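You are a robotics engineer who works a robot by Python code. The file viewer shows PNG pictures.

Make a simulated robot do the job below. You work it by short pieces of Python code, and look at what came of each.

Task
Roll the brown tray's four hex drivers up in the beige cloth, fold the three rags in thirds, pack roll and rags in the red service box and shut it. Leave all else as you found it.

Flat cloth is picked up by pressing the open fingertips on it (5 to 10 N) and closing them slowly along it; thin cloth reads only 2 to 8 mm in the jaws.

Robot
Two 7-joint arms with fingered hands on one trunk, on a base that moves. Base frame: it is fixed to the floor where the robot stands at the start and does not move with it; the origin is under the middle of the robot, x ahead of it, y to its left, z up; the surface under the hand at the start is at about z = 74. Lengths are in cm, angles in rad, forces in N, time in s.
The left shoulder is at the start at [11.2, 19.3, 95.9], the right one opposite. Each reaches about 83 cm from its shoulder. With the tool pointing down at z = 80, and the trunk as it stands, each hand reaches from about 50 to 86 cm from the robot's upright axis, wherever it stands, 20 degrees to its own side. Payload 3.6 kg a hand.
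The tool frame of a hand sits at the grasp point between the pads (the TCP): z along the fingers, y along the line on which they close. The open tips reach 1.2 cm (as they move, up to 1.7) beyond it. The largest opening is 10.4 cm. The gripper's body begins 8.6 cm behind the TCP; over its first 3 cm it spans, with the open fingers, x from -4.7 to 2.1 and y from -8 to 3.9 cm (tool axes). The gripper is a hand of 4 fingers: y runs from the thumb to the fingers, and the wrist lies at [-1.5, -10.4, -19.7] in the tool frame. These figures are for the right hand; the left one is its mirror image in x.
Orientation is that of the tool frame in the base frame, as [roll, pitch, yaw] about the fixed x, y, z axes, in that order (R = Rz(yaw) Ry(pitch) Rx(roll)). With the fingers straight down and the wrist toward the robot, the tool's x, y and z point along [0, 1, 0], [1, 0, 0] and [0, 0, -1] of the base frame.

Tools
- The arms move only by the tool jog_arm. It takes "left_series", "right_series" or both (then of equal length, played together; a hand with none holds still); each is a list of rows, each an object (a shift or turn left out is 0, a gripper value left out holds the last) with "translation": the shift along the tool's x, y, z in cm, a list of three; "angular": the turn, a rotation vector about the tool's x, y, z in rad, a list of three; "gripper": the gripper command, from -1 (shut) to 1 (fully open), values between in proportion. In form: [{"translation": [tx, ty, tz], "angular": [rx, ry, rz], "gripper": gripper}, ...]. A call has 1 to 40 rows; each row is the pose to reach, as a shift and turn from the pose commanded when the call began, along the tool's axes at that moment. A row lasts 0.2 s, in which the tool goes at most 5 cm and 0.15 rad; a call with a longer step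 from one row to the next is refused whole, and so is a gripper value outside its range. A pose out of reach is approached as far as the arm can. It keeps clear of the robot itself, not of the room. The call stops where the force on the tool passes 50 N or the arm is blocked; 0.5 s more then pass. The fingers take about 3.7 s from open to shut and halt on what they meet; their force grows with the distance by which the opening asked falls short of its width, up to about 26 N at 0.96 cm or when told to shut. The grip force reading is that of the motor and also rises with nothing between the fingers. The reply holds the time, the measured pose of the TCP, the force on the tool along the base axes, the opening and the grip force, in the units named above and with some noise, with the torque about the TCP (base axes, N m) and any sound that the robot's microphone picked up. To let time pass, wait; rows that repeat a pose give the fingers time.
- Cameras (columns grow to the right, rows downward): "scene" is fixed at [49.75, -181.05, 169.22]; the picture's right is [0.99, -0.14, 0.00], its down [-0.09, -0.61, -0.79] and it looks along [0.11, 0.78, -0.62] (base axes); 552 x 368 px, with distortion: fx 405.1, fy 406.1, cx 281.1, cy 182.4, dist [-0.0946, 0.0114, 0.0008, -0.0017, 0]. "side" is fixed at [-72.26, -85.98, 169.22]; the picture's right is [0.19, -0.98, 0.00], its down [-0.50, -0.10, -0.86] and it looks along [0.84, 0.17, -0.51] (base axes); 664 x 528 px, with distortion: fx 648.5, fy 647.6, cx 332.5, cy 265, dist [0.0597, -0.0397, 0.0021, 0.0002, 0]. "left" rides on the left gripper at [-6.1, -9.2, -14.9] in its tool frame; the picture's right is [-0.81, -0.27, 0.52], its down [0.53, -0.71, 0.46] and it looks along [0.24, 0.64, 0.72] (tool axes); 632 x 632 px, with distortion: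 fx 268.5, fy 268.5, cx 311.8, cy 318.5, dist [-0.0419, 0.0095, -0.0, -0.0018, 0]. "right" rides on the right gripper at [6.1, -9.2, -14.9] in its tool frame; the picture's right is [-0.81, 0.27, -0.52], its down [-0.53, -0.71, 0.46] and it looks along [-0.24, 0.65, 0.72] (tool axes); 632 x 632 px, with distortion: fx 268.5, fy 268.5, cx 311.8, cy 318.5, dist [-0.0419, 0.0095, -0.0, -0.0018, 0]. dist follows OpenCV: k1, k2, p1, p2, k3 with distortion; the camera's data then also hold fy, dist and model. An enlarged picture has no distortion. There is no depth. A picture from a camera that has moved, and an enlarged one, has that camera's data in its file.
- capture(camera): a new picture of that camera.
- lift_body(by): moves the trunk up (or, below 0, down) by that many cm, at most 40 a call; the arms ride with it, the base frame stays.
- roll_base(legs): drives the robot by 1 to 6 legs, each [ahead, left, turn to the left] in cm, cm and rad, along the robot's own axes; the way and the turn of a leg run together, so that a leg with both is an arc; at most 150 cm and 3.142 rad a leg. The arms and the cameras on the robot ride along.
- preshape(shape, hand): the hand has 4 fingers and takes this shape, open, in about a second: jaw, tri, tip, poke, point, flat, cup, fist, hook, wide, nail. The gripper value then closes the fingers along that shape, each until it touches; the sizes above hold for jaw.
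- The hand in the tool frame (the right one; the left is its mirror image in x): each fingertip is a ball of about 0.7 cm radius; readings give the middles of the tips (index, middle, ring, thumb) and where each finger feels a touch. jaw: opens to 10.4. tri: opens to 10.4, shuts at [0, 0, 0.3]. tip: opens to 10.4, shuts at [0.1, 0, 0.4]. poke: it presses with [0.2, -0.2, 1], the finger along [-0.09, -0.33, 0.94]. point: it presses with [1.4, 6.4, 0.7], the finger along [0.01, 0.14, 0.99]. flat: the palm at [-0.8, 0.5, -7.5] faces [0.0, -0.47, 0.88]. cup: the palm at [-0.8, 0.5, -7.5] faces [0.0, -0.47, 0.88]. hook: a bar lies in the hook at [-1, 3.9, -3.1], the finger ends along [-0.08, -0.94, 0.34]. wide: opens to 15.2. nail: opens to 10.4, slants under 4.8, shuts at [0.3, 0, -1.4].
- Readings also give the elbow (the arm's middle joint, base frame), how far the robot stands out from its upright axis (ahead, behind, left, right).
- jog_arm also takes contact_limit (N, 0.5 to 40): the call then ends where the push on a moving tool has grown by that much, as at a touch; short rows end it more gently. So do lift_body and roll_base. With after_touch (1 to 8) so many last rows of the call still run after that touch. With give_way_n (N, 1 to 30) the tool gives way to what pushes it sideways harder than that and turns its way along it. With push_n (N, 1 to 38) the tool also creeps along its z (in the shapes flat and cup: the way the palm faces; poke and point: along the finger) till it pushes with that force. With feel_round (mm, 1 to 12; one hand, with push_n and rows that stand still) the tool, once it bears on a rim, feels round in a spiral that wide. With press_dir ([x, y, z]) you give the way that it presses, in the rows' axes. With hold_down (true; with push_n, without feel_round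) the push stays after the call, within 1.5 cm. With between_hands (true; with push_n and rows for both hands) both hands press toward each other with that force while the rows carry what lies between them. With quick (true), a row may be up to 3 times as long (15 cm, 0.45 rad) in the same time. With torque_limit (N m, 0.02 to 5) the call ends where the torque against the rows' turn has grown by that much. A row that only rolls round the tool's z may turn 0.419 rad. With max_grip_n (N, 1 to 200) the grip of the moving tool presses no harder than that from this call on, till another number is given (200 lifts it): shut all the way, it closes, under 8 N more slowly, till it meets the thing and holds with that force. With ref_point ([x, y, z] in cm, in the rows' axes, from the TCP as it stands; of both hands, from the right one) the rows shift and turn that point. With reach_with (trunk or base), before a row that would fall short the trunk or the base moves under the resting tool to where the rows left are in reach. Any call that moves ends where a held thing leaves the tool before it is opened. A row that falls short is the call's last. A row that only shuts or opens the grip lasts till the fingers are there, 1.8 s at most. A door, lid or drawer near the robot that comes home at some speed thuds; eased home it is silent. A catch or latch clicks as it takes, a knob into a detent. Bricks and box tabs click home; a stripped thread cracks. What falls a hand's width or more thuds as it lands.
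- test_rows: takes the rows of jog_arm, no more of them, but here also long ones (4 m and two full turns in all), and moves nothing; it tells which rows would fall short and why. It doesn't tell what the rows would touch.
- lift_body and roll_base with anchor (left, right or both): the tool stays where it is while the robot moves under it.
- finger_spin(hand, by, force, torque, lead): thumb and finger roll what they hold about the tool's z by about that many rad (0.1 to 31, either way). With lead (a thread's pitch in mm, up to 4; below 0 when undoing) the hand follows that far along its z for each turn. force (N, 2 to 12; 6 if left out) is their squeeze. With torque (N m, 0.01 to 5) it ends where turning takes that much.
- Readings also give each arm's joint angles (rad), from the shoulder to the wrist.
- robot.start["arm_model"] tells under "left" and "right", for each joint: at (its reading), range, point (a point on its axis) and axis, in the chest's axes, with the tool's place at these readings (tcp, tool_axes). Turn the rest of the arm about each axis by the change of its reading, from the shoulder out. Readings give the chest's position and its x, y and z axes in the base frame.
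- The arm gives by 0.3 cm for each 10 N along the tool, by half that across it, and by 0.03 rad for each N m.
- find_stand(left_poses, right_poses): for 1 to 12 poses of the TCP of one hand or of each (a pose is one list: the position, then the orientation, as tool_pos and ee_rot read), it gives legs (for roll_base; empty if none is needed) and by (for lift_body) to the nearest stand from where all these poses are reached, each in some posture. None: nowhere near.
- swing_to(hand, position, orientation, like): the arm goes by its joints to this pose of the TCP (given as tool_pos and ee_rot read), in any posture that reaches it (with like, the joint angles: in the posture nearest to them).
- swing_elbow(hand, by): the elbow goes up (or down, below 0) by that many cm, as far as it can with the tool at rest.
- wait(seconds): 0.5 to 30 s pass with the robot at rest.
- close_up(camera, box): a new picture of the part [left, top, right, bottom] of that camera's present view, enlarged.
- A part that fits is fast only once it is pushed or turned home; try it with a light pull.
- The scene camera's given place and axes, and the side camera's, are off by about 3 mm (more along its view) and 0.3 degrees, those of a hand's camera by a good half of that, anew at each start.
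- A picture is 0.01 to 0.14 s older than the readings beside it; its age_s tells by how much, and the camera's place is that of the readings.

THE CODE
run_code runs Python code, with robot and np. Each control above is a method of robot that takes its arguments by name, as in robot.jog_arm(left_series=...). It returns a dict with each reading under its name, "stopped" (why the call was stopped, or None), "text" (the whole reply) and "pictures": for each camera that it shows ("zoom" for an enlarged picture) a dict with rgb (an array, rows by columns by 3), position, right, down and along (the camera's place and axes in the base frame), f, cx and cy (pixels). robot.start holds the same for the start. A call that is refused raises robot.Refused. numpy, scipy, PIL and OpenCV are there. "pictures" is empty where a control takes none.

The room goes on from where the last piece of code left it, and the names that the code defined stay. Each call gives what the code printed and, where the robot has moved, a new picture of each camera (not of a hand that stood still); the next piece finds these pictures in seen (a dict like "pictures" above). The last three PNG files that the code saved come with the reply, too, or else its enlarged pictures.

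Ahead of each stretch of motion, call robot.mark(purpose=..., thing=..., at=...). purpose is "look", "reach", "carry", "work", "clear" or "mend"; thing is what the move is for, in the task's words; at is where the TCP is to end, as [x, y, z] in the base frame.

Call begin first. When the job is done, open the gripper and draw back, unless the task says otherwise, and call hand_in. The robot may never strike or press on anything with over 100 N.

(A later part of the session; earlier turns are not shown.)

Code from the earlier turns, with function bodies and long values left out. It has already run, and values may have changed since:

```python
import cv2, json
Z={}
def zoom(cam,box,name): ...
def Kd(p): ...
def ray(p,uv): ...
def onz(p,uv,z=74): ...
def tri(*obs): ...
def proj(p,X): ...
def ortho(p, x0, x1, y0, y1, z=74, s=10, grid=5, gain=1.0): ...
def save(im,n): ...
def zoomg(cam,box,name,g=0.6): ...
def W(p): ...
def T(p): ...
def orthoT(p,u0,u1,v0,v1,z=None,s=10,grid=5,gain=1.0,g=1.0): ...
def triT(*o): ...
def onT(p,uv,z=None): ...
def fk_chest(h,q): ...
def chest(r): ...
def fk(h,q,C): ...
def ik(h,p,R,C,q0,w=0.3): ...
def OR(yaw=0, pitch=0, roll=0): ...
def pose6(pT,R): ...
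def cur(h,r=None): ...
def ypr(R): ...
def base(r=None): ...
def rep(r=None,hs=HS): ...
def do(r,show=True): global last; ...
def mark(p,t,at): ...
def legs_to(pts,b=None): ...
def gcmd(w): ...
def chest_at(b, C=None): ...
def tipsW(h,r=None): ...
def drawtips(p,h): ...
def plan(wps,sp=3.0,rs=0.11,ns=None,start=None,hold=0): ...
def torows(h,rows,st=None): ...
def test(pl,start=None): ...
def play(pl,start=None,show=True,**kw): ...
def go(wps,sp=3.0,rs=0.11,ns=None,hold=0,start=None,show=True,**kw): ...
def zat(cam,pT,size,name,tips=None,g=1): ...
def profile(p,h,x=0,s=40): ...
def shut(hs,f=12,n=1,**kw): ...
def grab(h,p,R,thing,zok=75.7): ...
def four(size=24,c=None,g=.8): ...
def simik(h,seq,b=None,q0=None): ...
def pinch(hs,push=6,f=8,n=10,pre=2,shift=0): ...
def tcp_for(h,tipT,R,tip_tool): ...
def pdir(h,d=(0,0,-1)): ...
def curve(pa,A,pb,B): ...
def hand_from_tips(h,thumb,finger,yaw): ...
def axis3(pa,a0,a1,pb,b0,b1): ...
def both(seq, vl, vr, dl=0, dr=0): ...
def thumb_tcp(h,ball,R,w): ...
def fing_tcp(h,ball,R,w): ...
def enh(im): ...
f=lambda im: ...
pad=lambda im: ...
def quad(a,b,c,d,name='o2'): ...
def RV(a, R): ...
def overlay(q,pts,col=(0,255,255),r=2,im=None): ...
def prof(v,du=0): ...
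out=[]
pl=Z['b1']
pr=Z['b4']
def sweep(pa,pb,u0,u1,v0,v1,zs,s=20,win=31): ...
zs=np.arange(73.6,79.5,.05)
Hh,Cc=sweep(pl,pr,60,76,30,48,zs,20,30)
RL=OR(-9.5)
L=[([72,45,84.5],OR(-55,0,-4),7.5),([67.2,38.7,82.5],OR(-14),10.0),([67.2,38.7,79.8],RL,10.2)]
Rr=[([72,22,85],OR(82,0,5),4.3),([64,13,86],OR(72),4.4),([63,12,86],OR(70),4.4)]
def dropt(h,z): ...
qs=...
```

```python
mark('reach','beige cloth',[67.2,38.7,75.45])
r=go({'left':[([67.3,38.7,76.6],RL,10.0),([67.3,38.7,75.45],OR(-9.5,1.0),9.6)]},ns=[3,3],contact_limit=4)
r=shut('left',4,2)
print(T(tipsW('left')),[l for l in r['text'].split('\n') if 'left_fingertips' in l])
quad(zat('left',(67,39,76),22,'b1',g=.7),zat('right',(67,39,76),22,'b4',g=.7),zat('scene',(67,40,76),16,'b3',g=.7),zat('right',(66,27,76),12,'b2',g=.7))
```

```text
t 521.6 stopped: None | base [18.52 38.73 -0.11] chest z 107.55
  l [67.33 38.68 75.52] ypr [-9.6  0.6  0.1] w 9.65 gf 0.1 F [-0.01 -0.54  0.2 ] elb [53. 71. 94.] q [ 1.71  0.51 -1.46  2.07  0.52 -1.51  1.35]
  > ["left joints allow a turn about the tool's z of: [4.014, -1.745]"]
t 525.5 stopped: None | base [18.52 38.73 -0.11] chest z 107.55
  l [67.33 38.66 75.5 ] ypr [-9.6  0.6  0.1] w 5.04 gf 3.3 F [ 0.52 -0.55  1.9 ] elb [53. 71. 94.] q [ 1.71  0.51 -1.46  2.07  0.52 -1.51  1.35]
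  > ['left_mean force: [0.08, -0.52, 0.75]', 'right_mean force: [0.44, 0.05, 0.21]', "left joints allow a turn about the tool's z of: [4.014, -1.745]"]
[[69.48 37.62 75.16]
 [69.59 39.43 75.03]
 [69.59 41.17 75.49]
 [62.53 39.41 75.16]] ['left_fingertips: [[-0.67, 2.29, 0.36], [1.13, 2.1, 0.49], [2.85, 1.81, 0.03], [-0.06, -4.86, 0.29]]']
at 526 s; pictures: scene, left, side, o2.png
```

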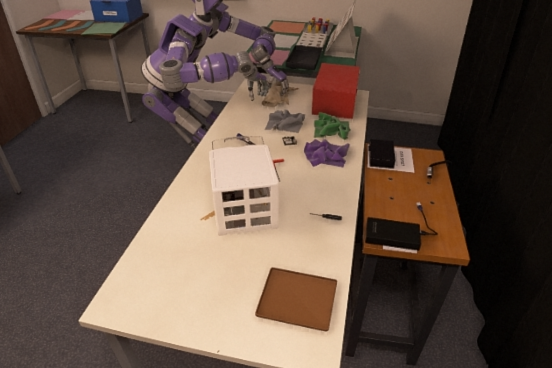

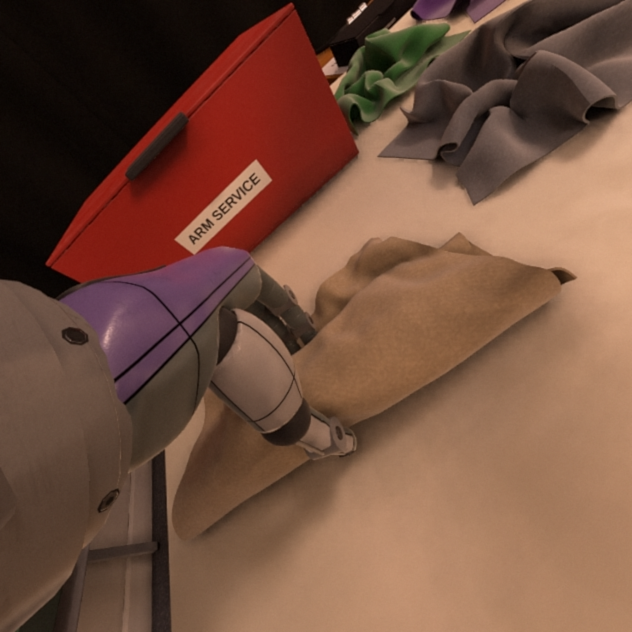

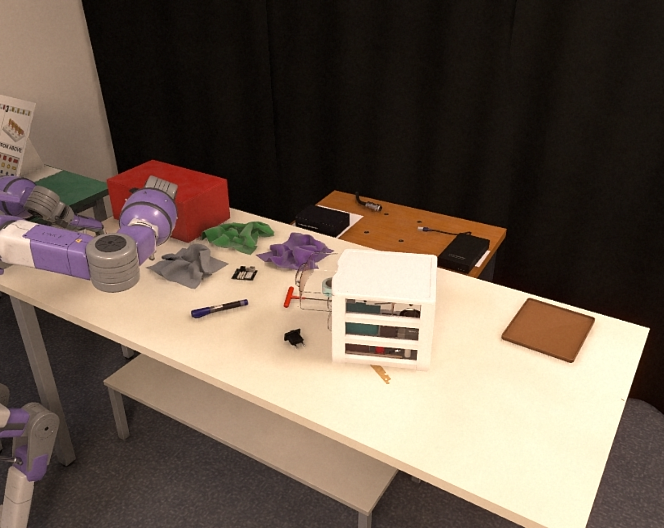

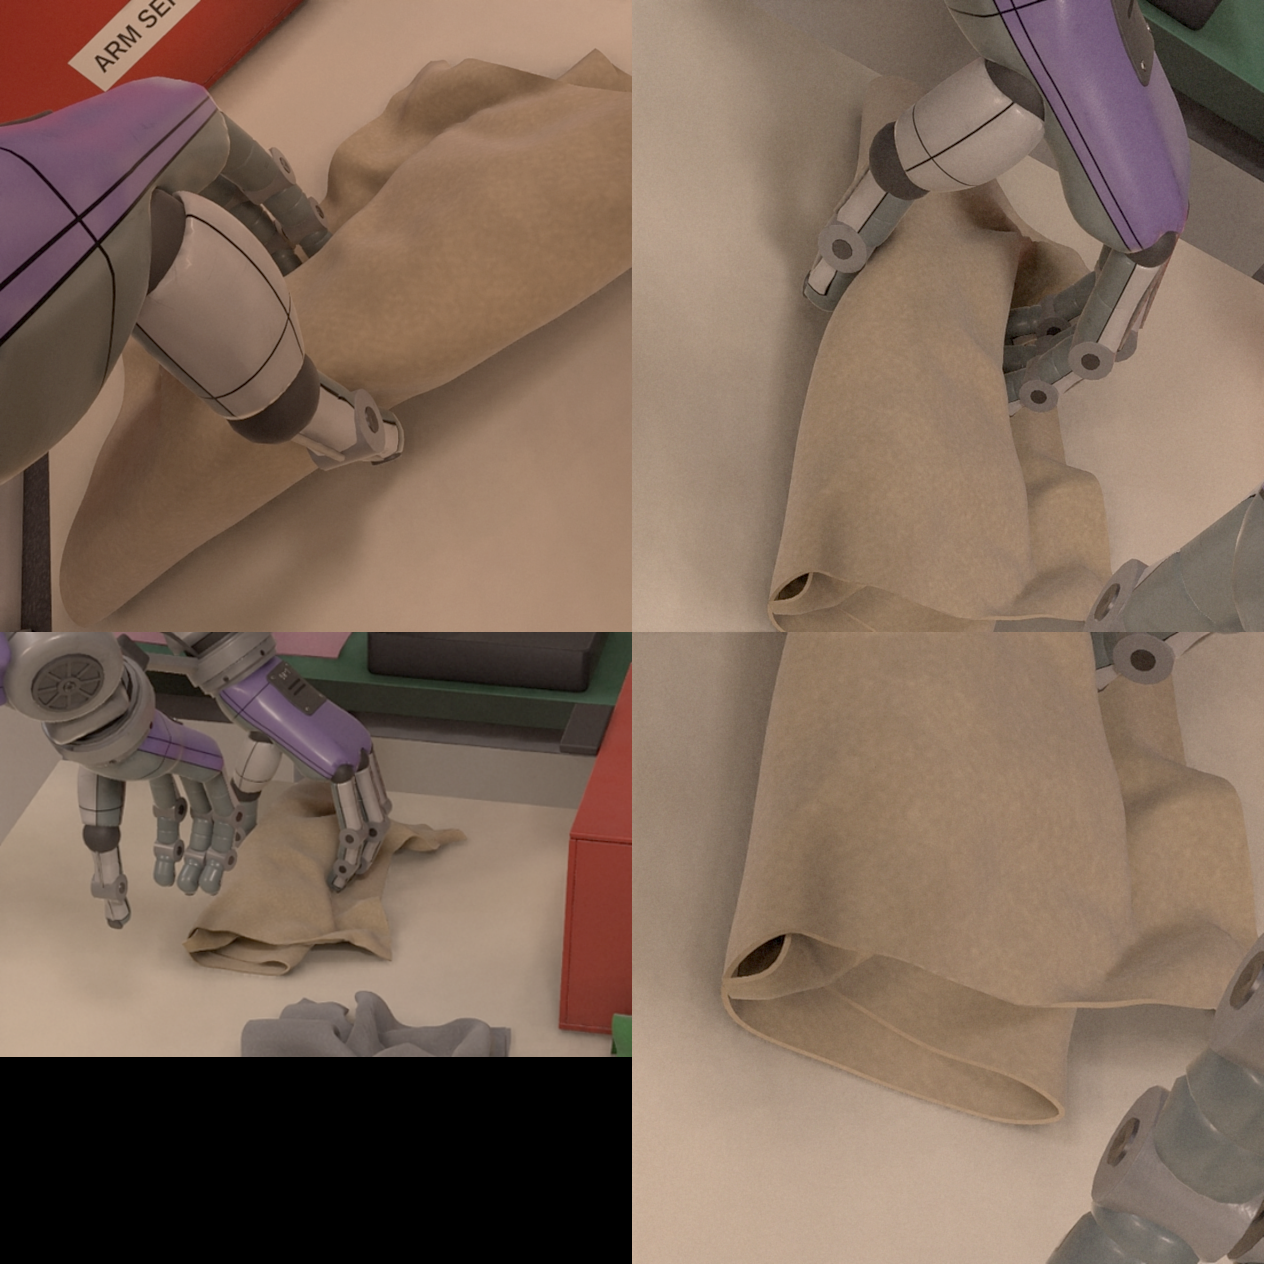

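```python
mark('work','beige cloth',[67.3,38.7,78.5])
r=go({'left':[([67.3,38.7,76.3],OR(-9.5,1.0),0),([67.3,38.7,78.5],OR(-8,0),0)]},ns=[3,4],max_grip_n=5)
print(T(tipsW('left')))
quad(zat('left',(67,39,78),26,'b1',g=.7),zat('right',(67,39,77),24,'b4',g=.7),zat('scene',(67,40,77),16,'b3',g=.7),zat('side',(66,42,77),26,'b2',g=.7))
```

```text
t 527.2 stopped: None | base [18.52 38.73 -0.11] chest z 107.38
  l [67.31 38.75 78.48] ypr [-8.1  0.3 -0.1] w 4.88 gf 5.2 F [-0.01 -0.54 -1.9 ] elb [54. 70. 95.] q [ 1.77  0.51 -1.43  2.11  0.6  -1.58  1.37]
  > ['left_touch: [-, -, -, [-0.16, -3.95, 0.08]]', "left joints allow a turn about the tool's z of: [4.014, -1.745]"]
[[69.48 37.77 78.13]
 [69.55 39.57 78.  ]
 [69.63 41.3  78.39]
 [62.62 39.22 78.21]]
at 527 s; pictures: scene, left, side, o2.png
```

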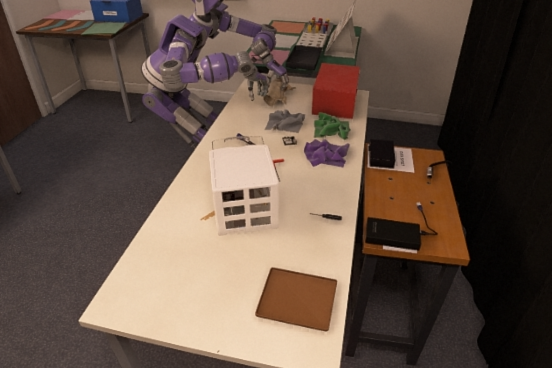

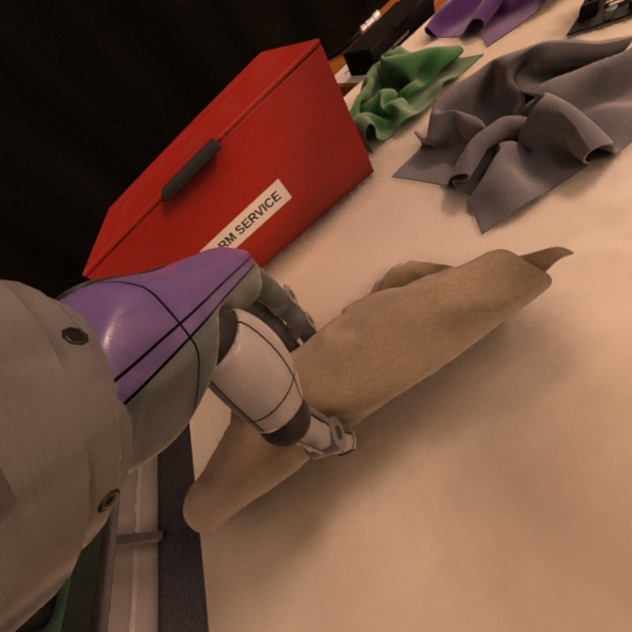

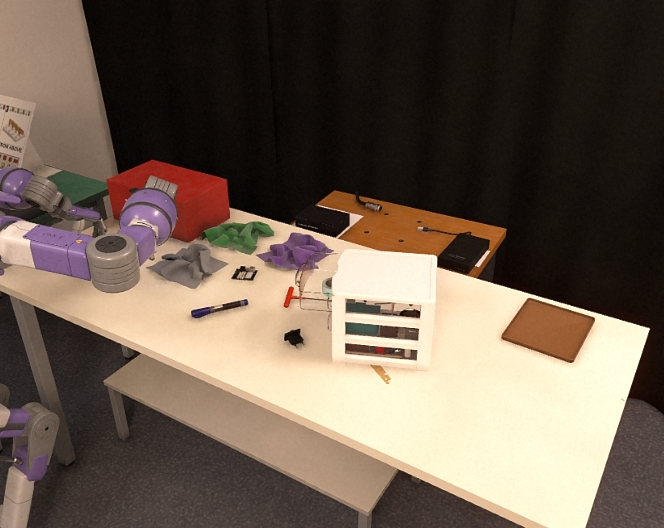

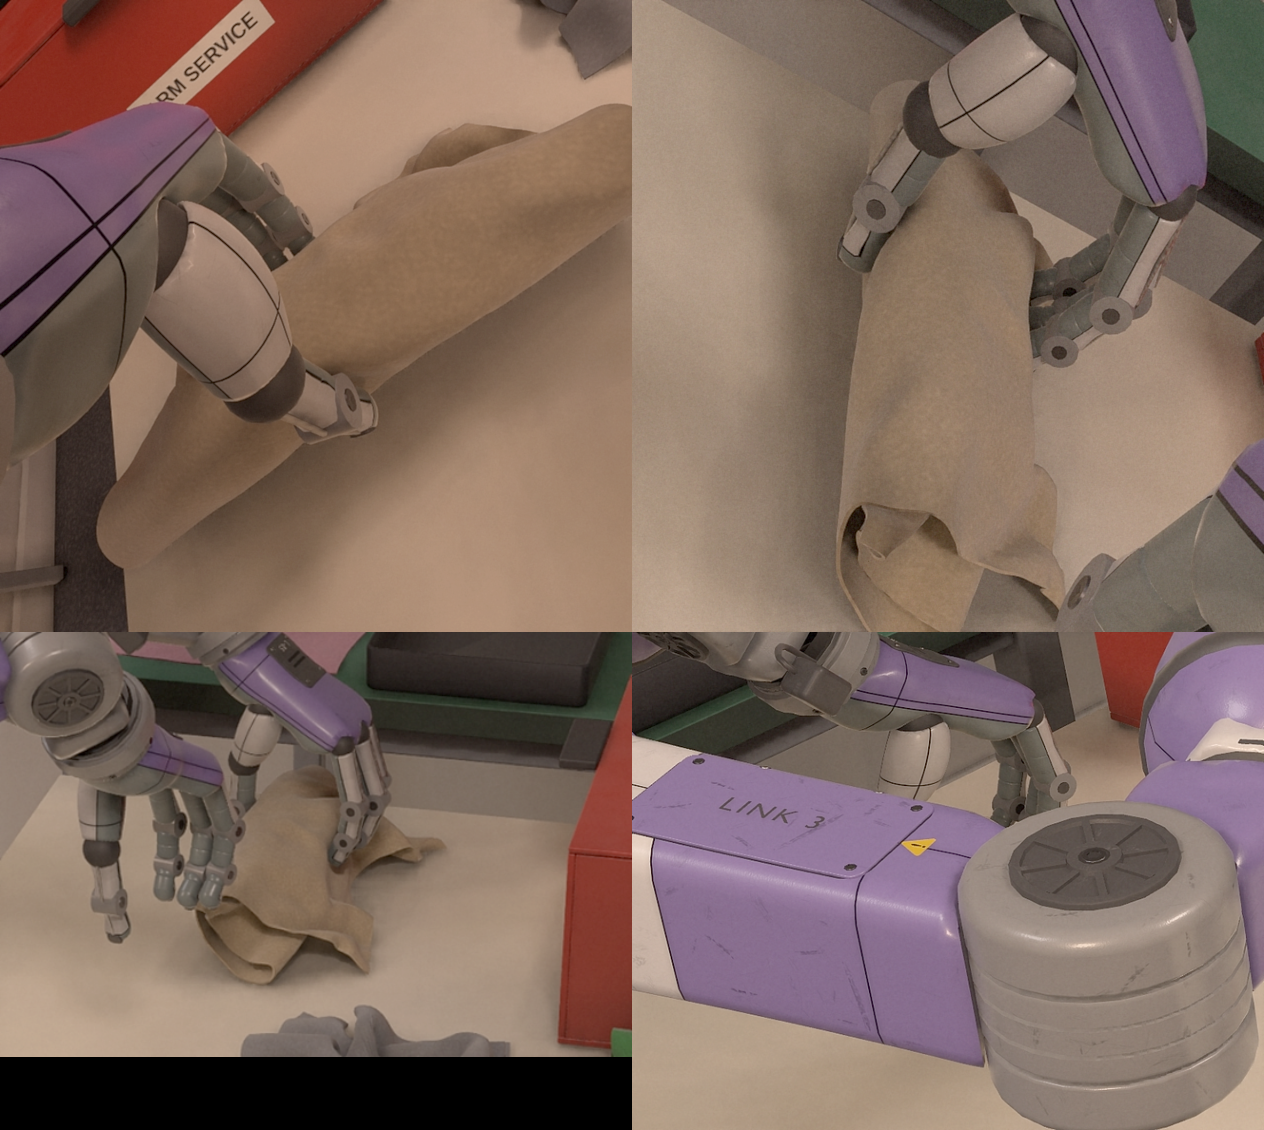

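```python
mark('work','beige cloth',[68.5,38.7,83.5])
r=go({'left':[([67.3,38.7,81.5],RV(12,OR(-7)),0),([68.5,38.7,83.5],RV(28,OR(-6)),0)]},sp=1.2,rs=.07,max_grip_n=5)
print(T(tipsW('left')))
quad(zat('left',(68,39,81),30,'b1',g=.7),zat('right',(68,39,80),26,'b4',g=.7),zat('scene',(68,40,80),18,'b3',g=.7),zat('side',(66,42,80),30,'b2',g=.7))
```

```text
t 529.8 stopped: None | base [18.52 38.73 -0.11] chest z 107.39
  l [68.45 38.69 83.5 ] ypr [ -6.8 -27.7  -2.9] w 4.7 gf 4.8 F [-0.39  0.18 -1.6 ] elb [57. 67. 99.] q [ 1.9   0.38 -1.23  1.68  1.21 -1.72  1.11]
  > ['left_touch: [-, -, -, [-0.01, -3.96, 0.28]]', "left joints allow a turn about the tool's z of: [2.094, -1.745]"]
[[70.23 37.78 82.15]
 [70.18 39.59 82.04]
 [70.1  41.31 82.51]
 [64.26 39.08 85.41]]
at 530 s; pictures: scene, left, side, o2.png
```

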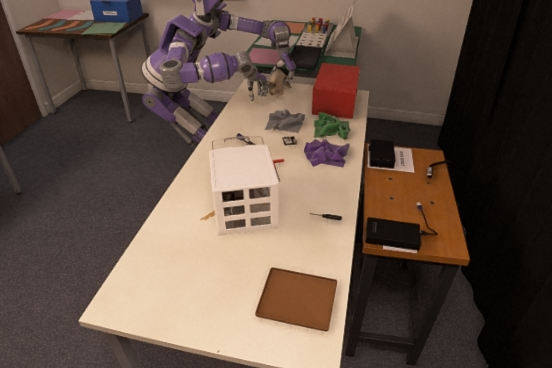

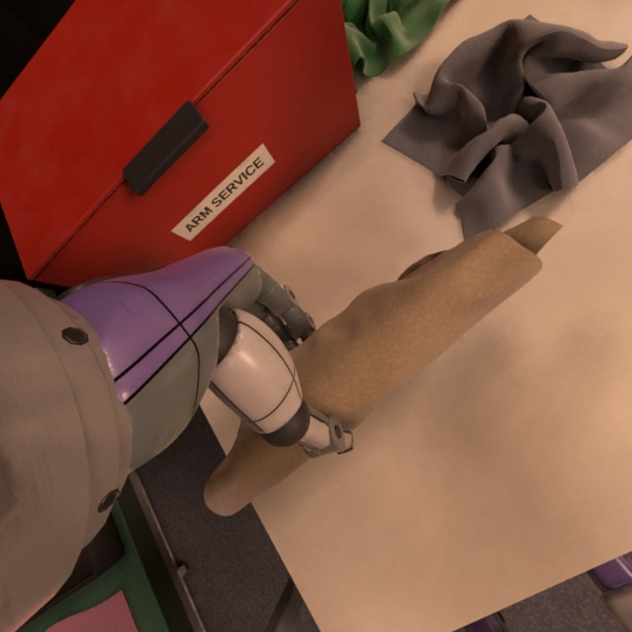

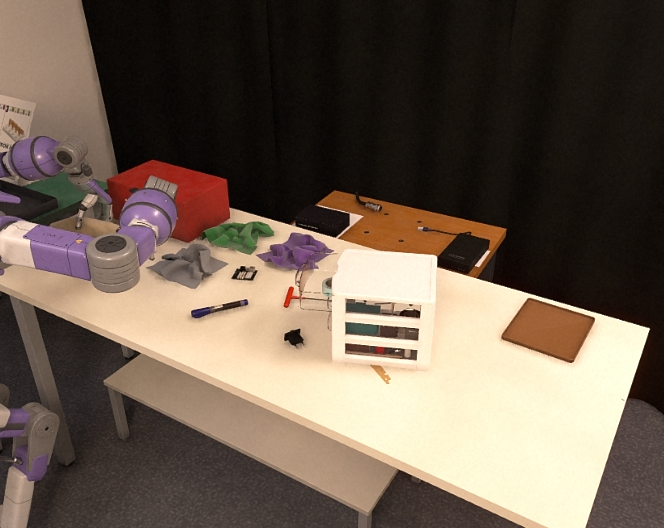

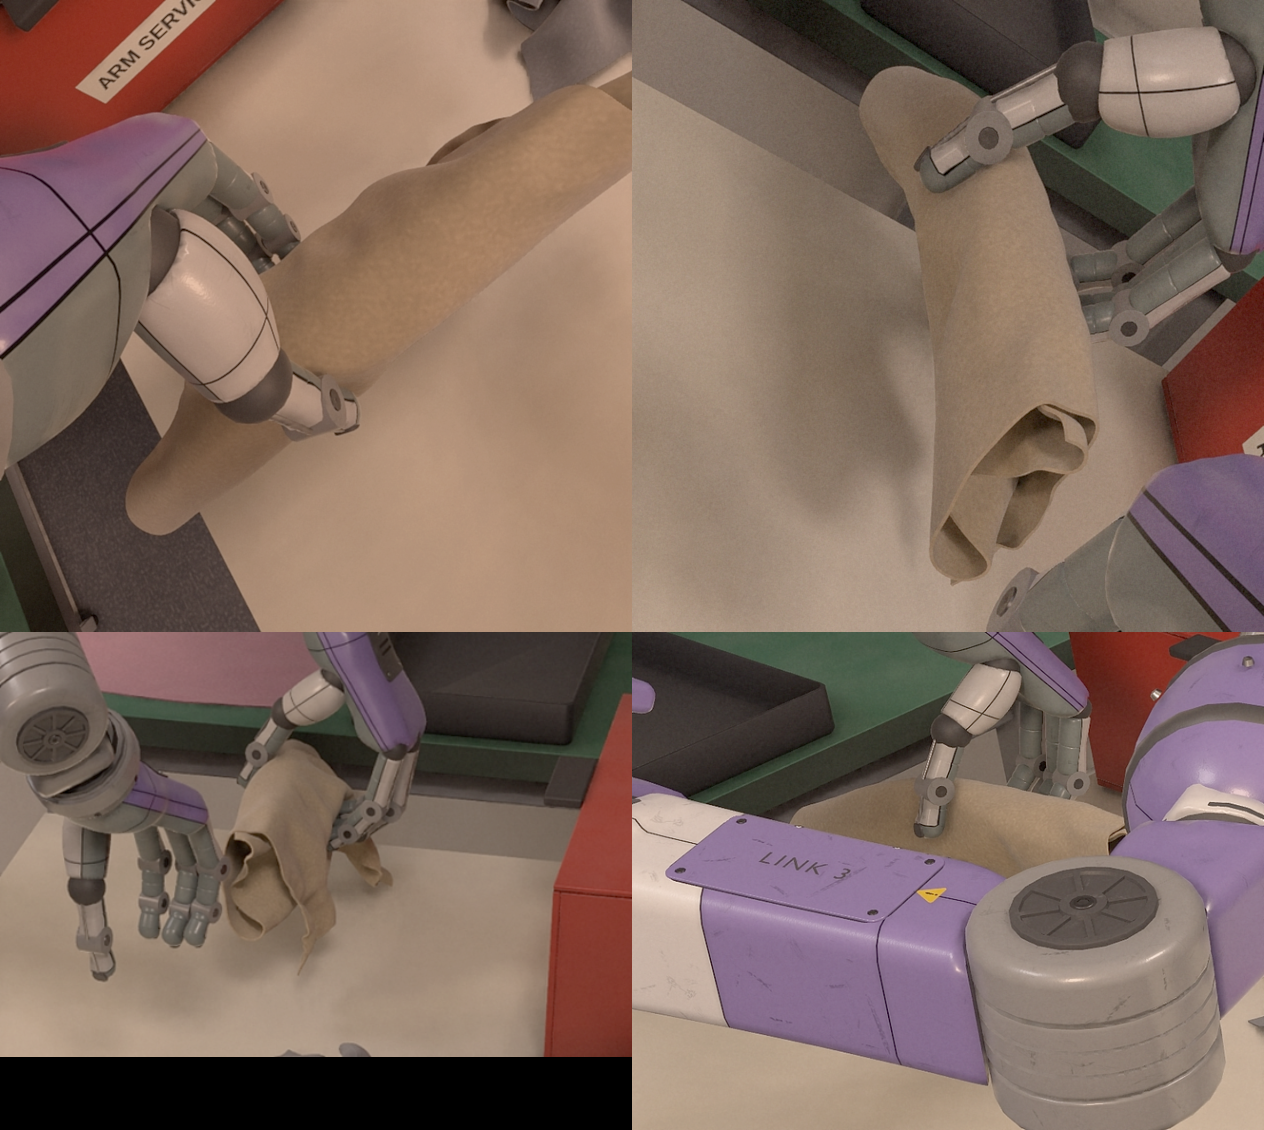

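```python
mark('work','beige cloth',[77.3,38.9,76.3])
L=[([68.3,38.7,82.2],RV(30,OR(-5)),0),([70.5,38.7,80.8],RV(30,OR(-4)),0),([73.5,38.8,79.2],RV(27,OR(-3)),0),([76.0,38.9,77.9],RV(21,OR(-2)),0)]
r=go({'left':L},sp=1.0,rs=.06,max_grip_n=5)
quad(zat('left',(75,39,77),30,'b1',g=.7),zat('right',(75,36,77),22,'b4',g=.7),zat('scene',(75,40,77),16,'b3',g=.7),zat('side',(74,42,77),30,'b2',g=.7))
```

```text
t 533.2 stopped: None | base [18.52 38.73 -0.11] chest z 107.48
  l [76.05 38.85 77.86] ypr [ -2.1 -21.2  -0.9] w 4.7 gf 5.6 F [-0.15 -0.16 -1.2 ] elb [57. 64. 98.] q [ 1.87  0.3  -1.31  1.4   1.03 -1.52  1.01]
  > ['left_touch: [-, -, -, [0.01, -4.02, 0.31]]', "left joints allow a turn about the tool's z of: [1.571, -1.222]"]
at 533 s; pictures: scene, left, side, o2.png
```

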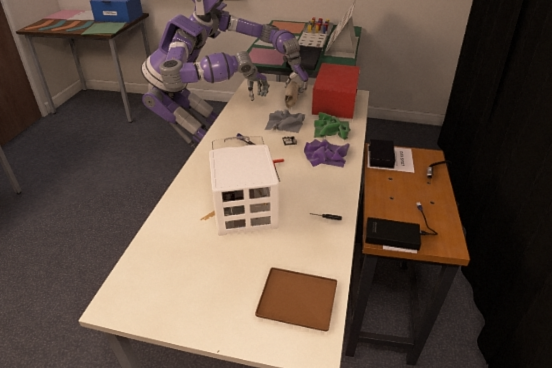

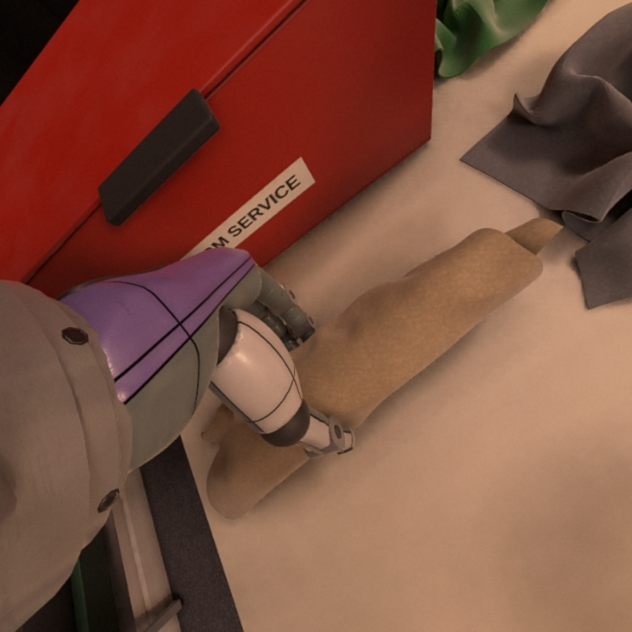

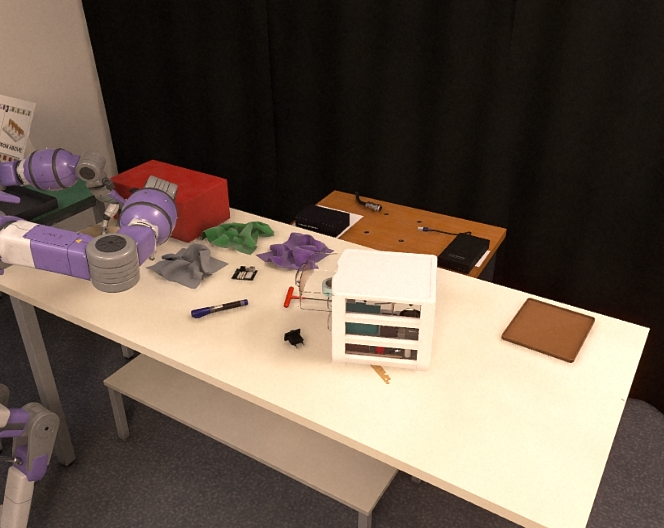

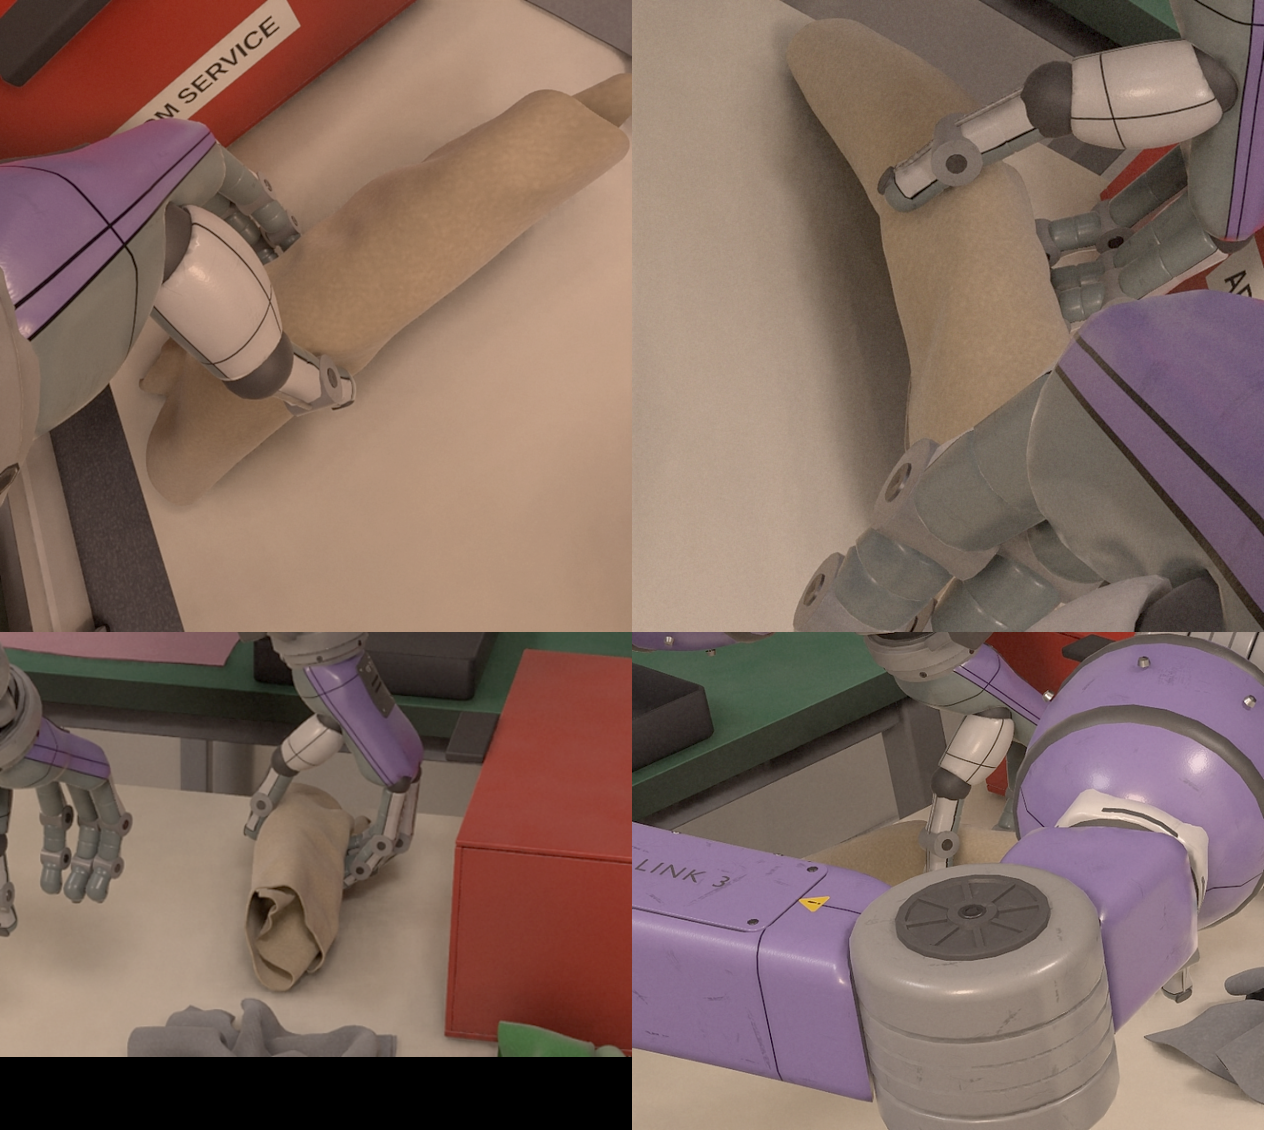

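```python
mark('carry','roll',[77.0,38.9,75.9])
r=go({'left':[([76.7,38.9,76.9],RV(18,OR(-1.5)),0),([77.0,38.9,75.9],RV(15,OR(-1)),0)]},ns=[3,4],max_grip_n=5,contact_limit=2.2)
print(T(tipsW('left')))
quad(zat('left',(76,39,77),30,'b1',g=.7),zat('right',(75,40,77),22,'b4',g=.7),zat('scene',(77,40,77),16,'b3',g=.7),zat('left',(77,49,75),12,'b2',g=.7))
```

```text
t 535.4 stopped: stopped in row 7 (left hand): the force on the tool changed by as much as was asked; the commanded pose now lies on the row's line, as far along as the tool got | base [18.52 38.73 -0.11] chest z 107.47
  l [76.97 38.92 76.22] ypr [ -1.  -15.7  -0.3] w 4.74 gf 4.8 F [-0.57  0.11 -0.6 ] elb [56. 65. 97.] q [ 1.84  0.31 -1.34  1.45  0.91 -1.46  1.07]
  > ['left_touch: [-, -, -, [-0.13, -4.02, 0.28]]', "left joints allow a turn about the tool's z of: [1.745, -1.396]", "stopped in row 7 (left hand): the force on the tool changed by as much as was asked; the commanded pose now lies on the row's line, as far along as the tool got"]
[[78.95 38.28 75.27]
 [78.73 40.02 75.21]
 [78.63 41.62 75.73]
 [72.44 38.79 77.12]]
at 536 s; pictures: scene, left, side, o2.png
```

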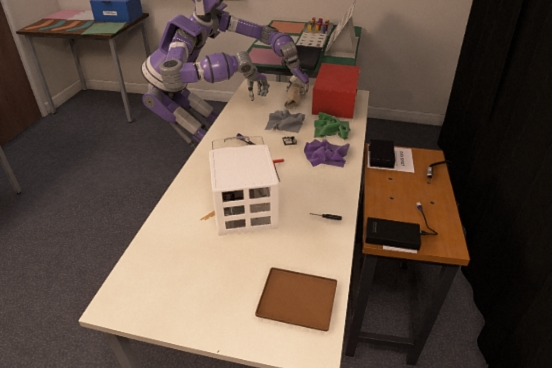

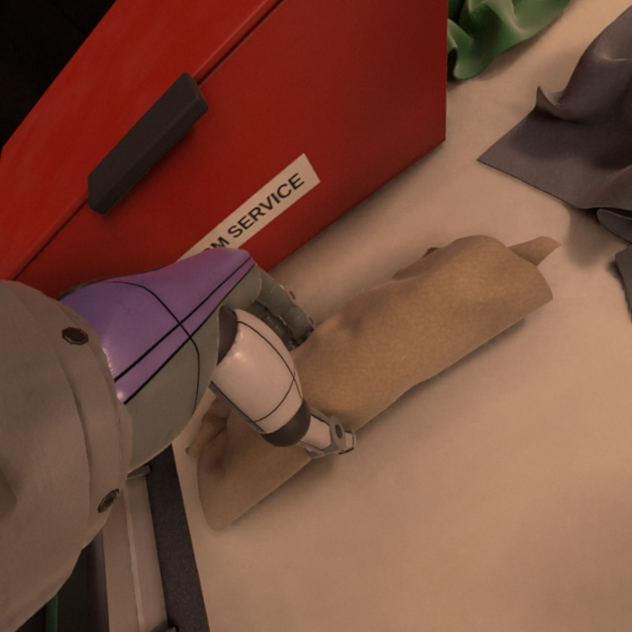

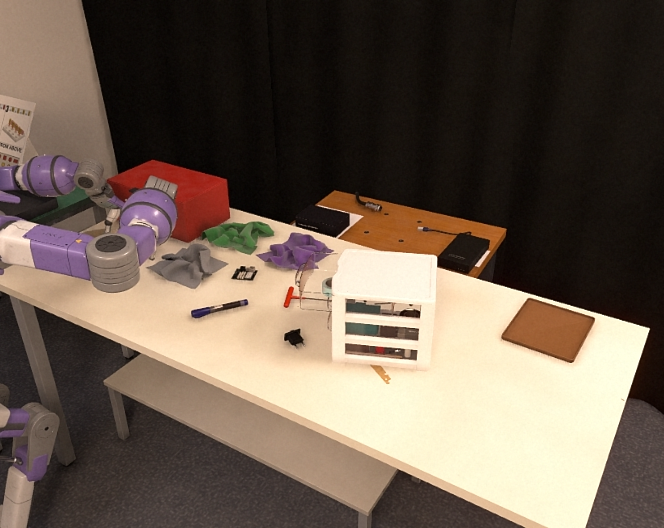

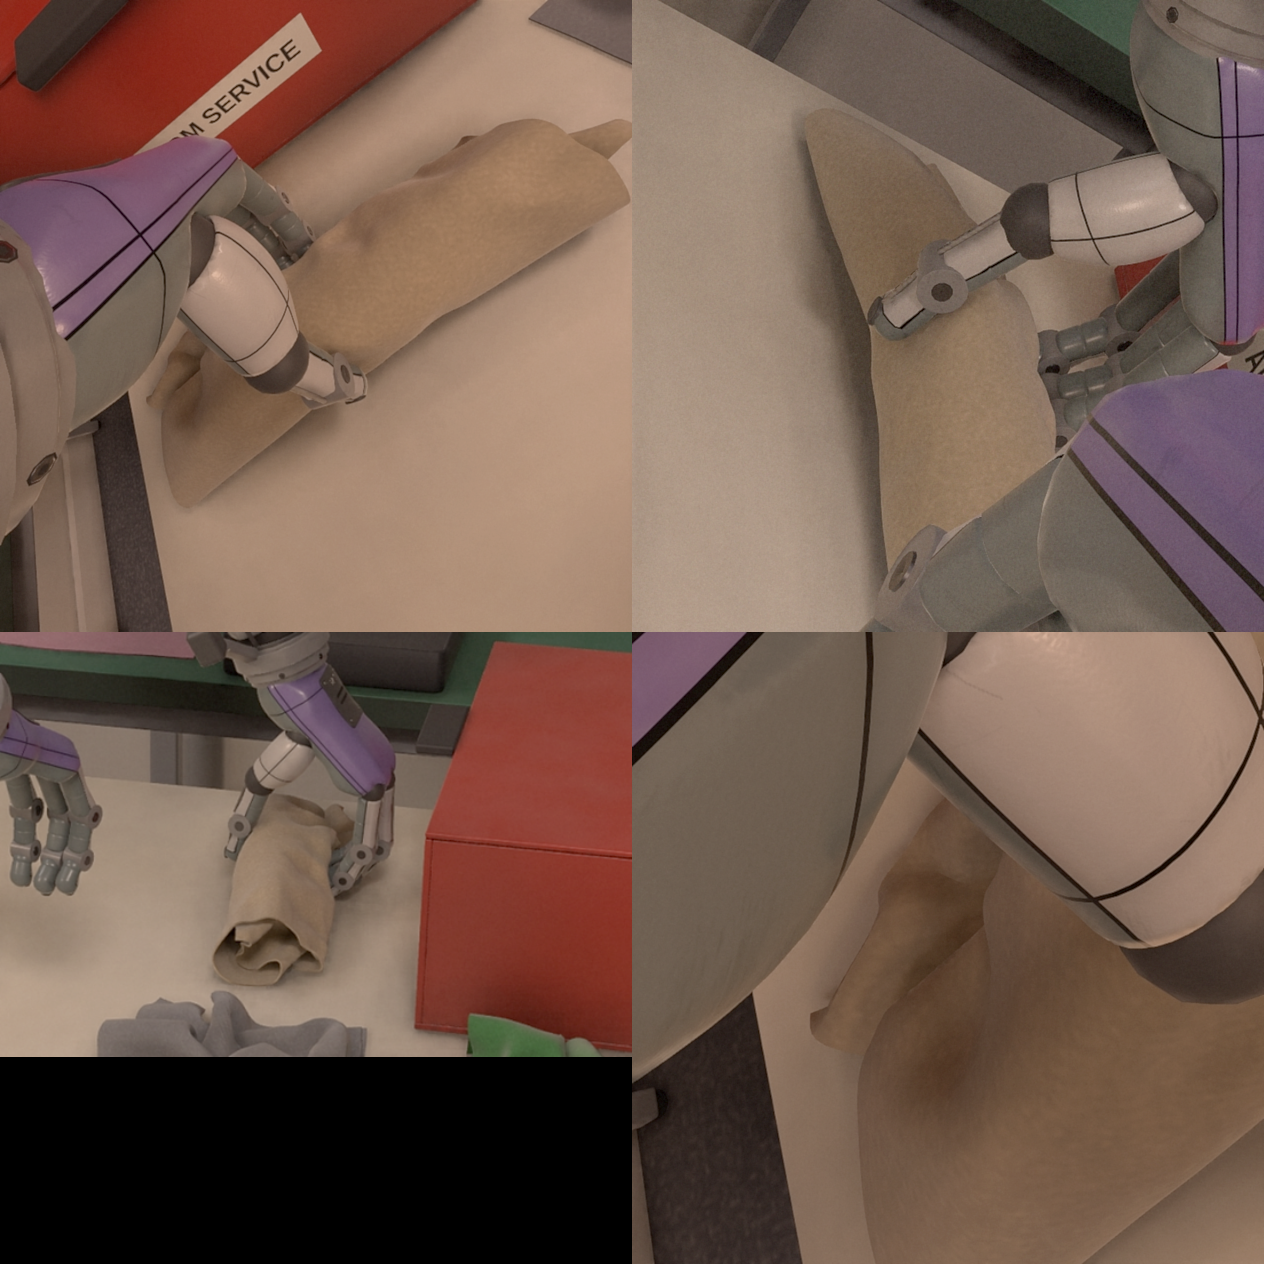

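```python
a=zat('left',(78,12,75),24,'b1',g=.7);b=zat('right',(78,10,75),26,'b4',g=.7);c=zat('scene',(90,2,75),44,'b3',g=.7);d=zat('side',(90,2,75),44,'b2',g=.7)
quad(a,b,c,d)
c=zat('scene',(78,11,75),22,'b3',g=.7)
save(np.hstack([orthoT(a,62,92,-4,26,74.3,20,2,g=.7),orthoT(c,62,92,-4,26,74.3,20,2,g=.7)]),'o1')
```

```text
at 536 s; pictures: o2.png, o1.png
```

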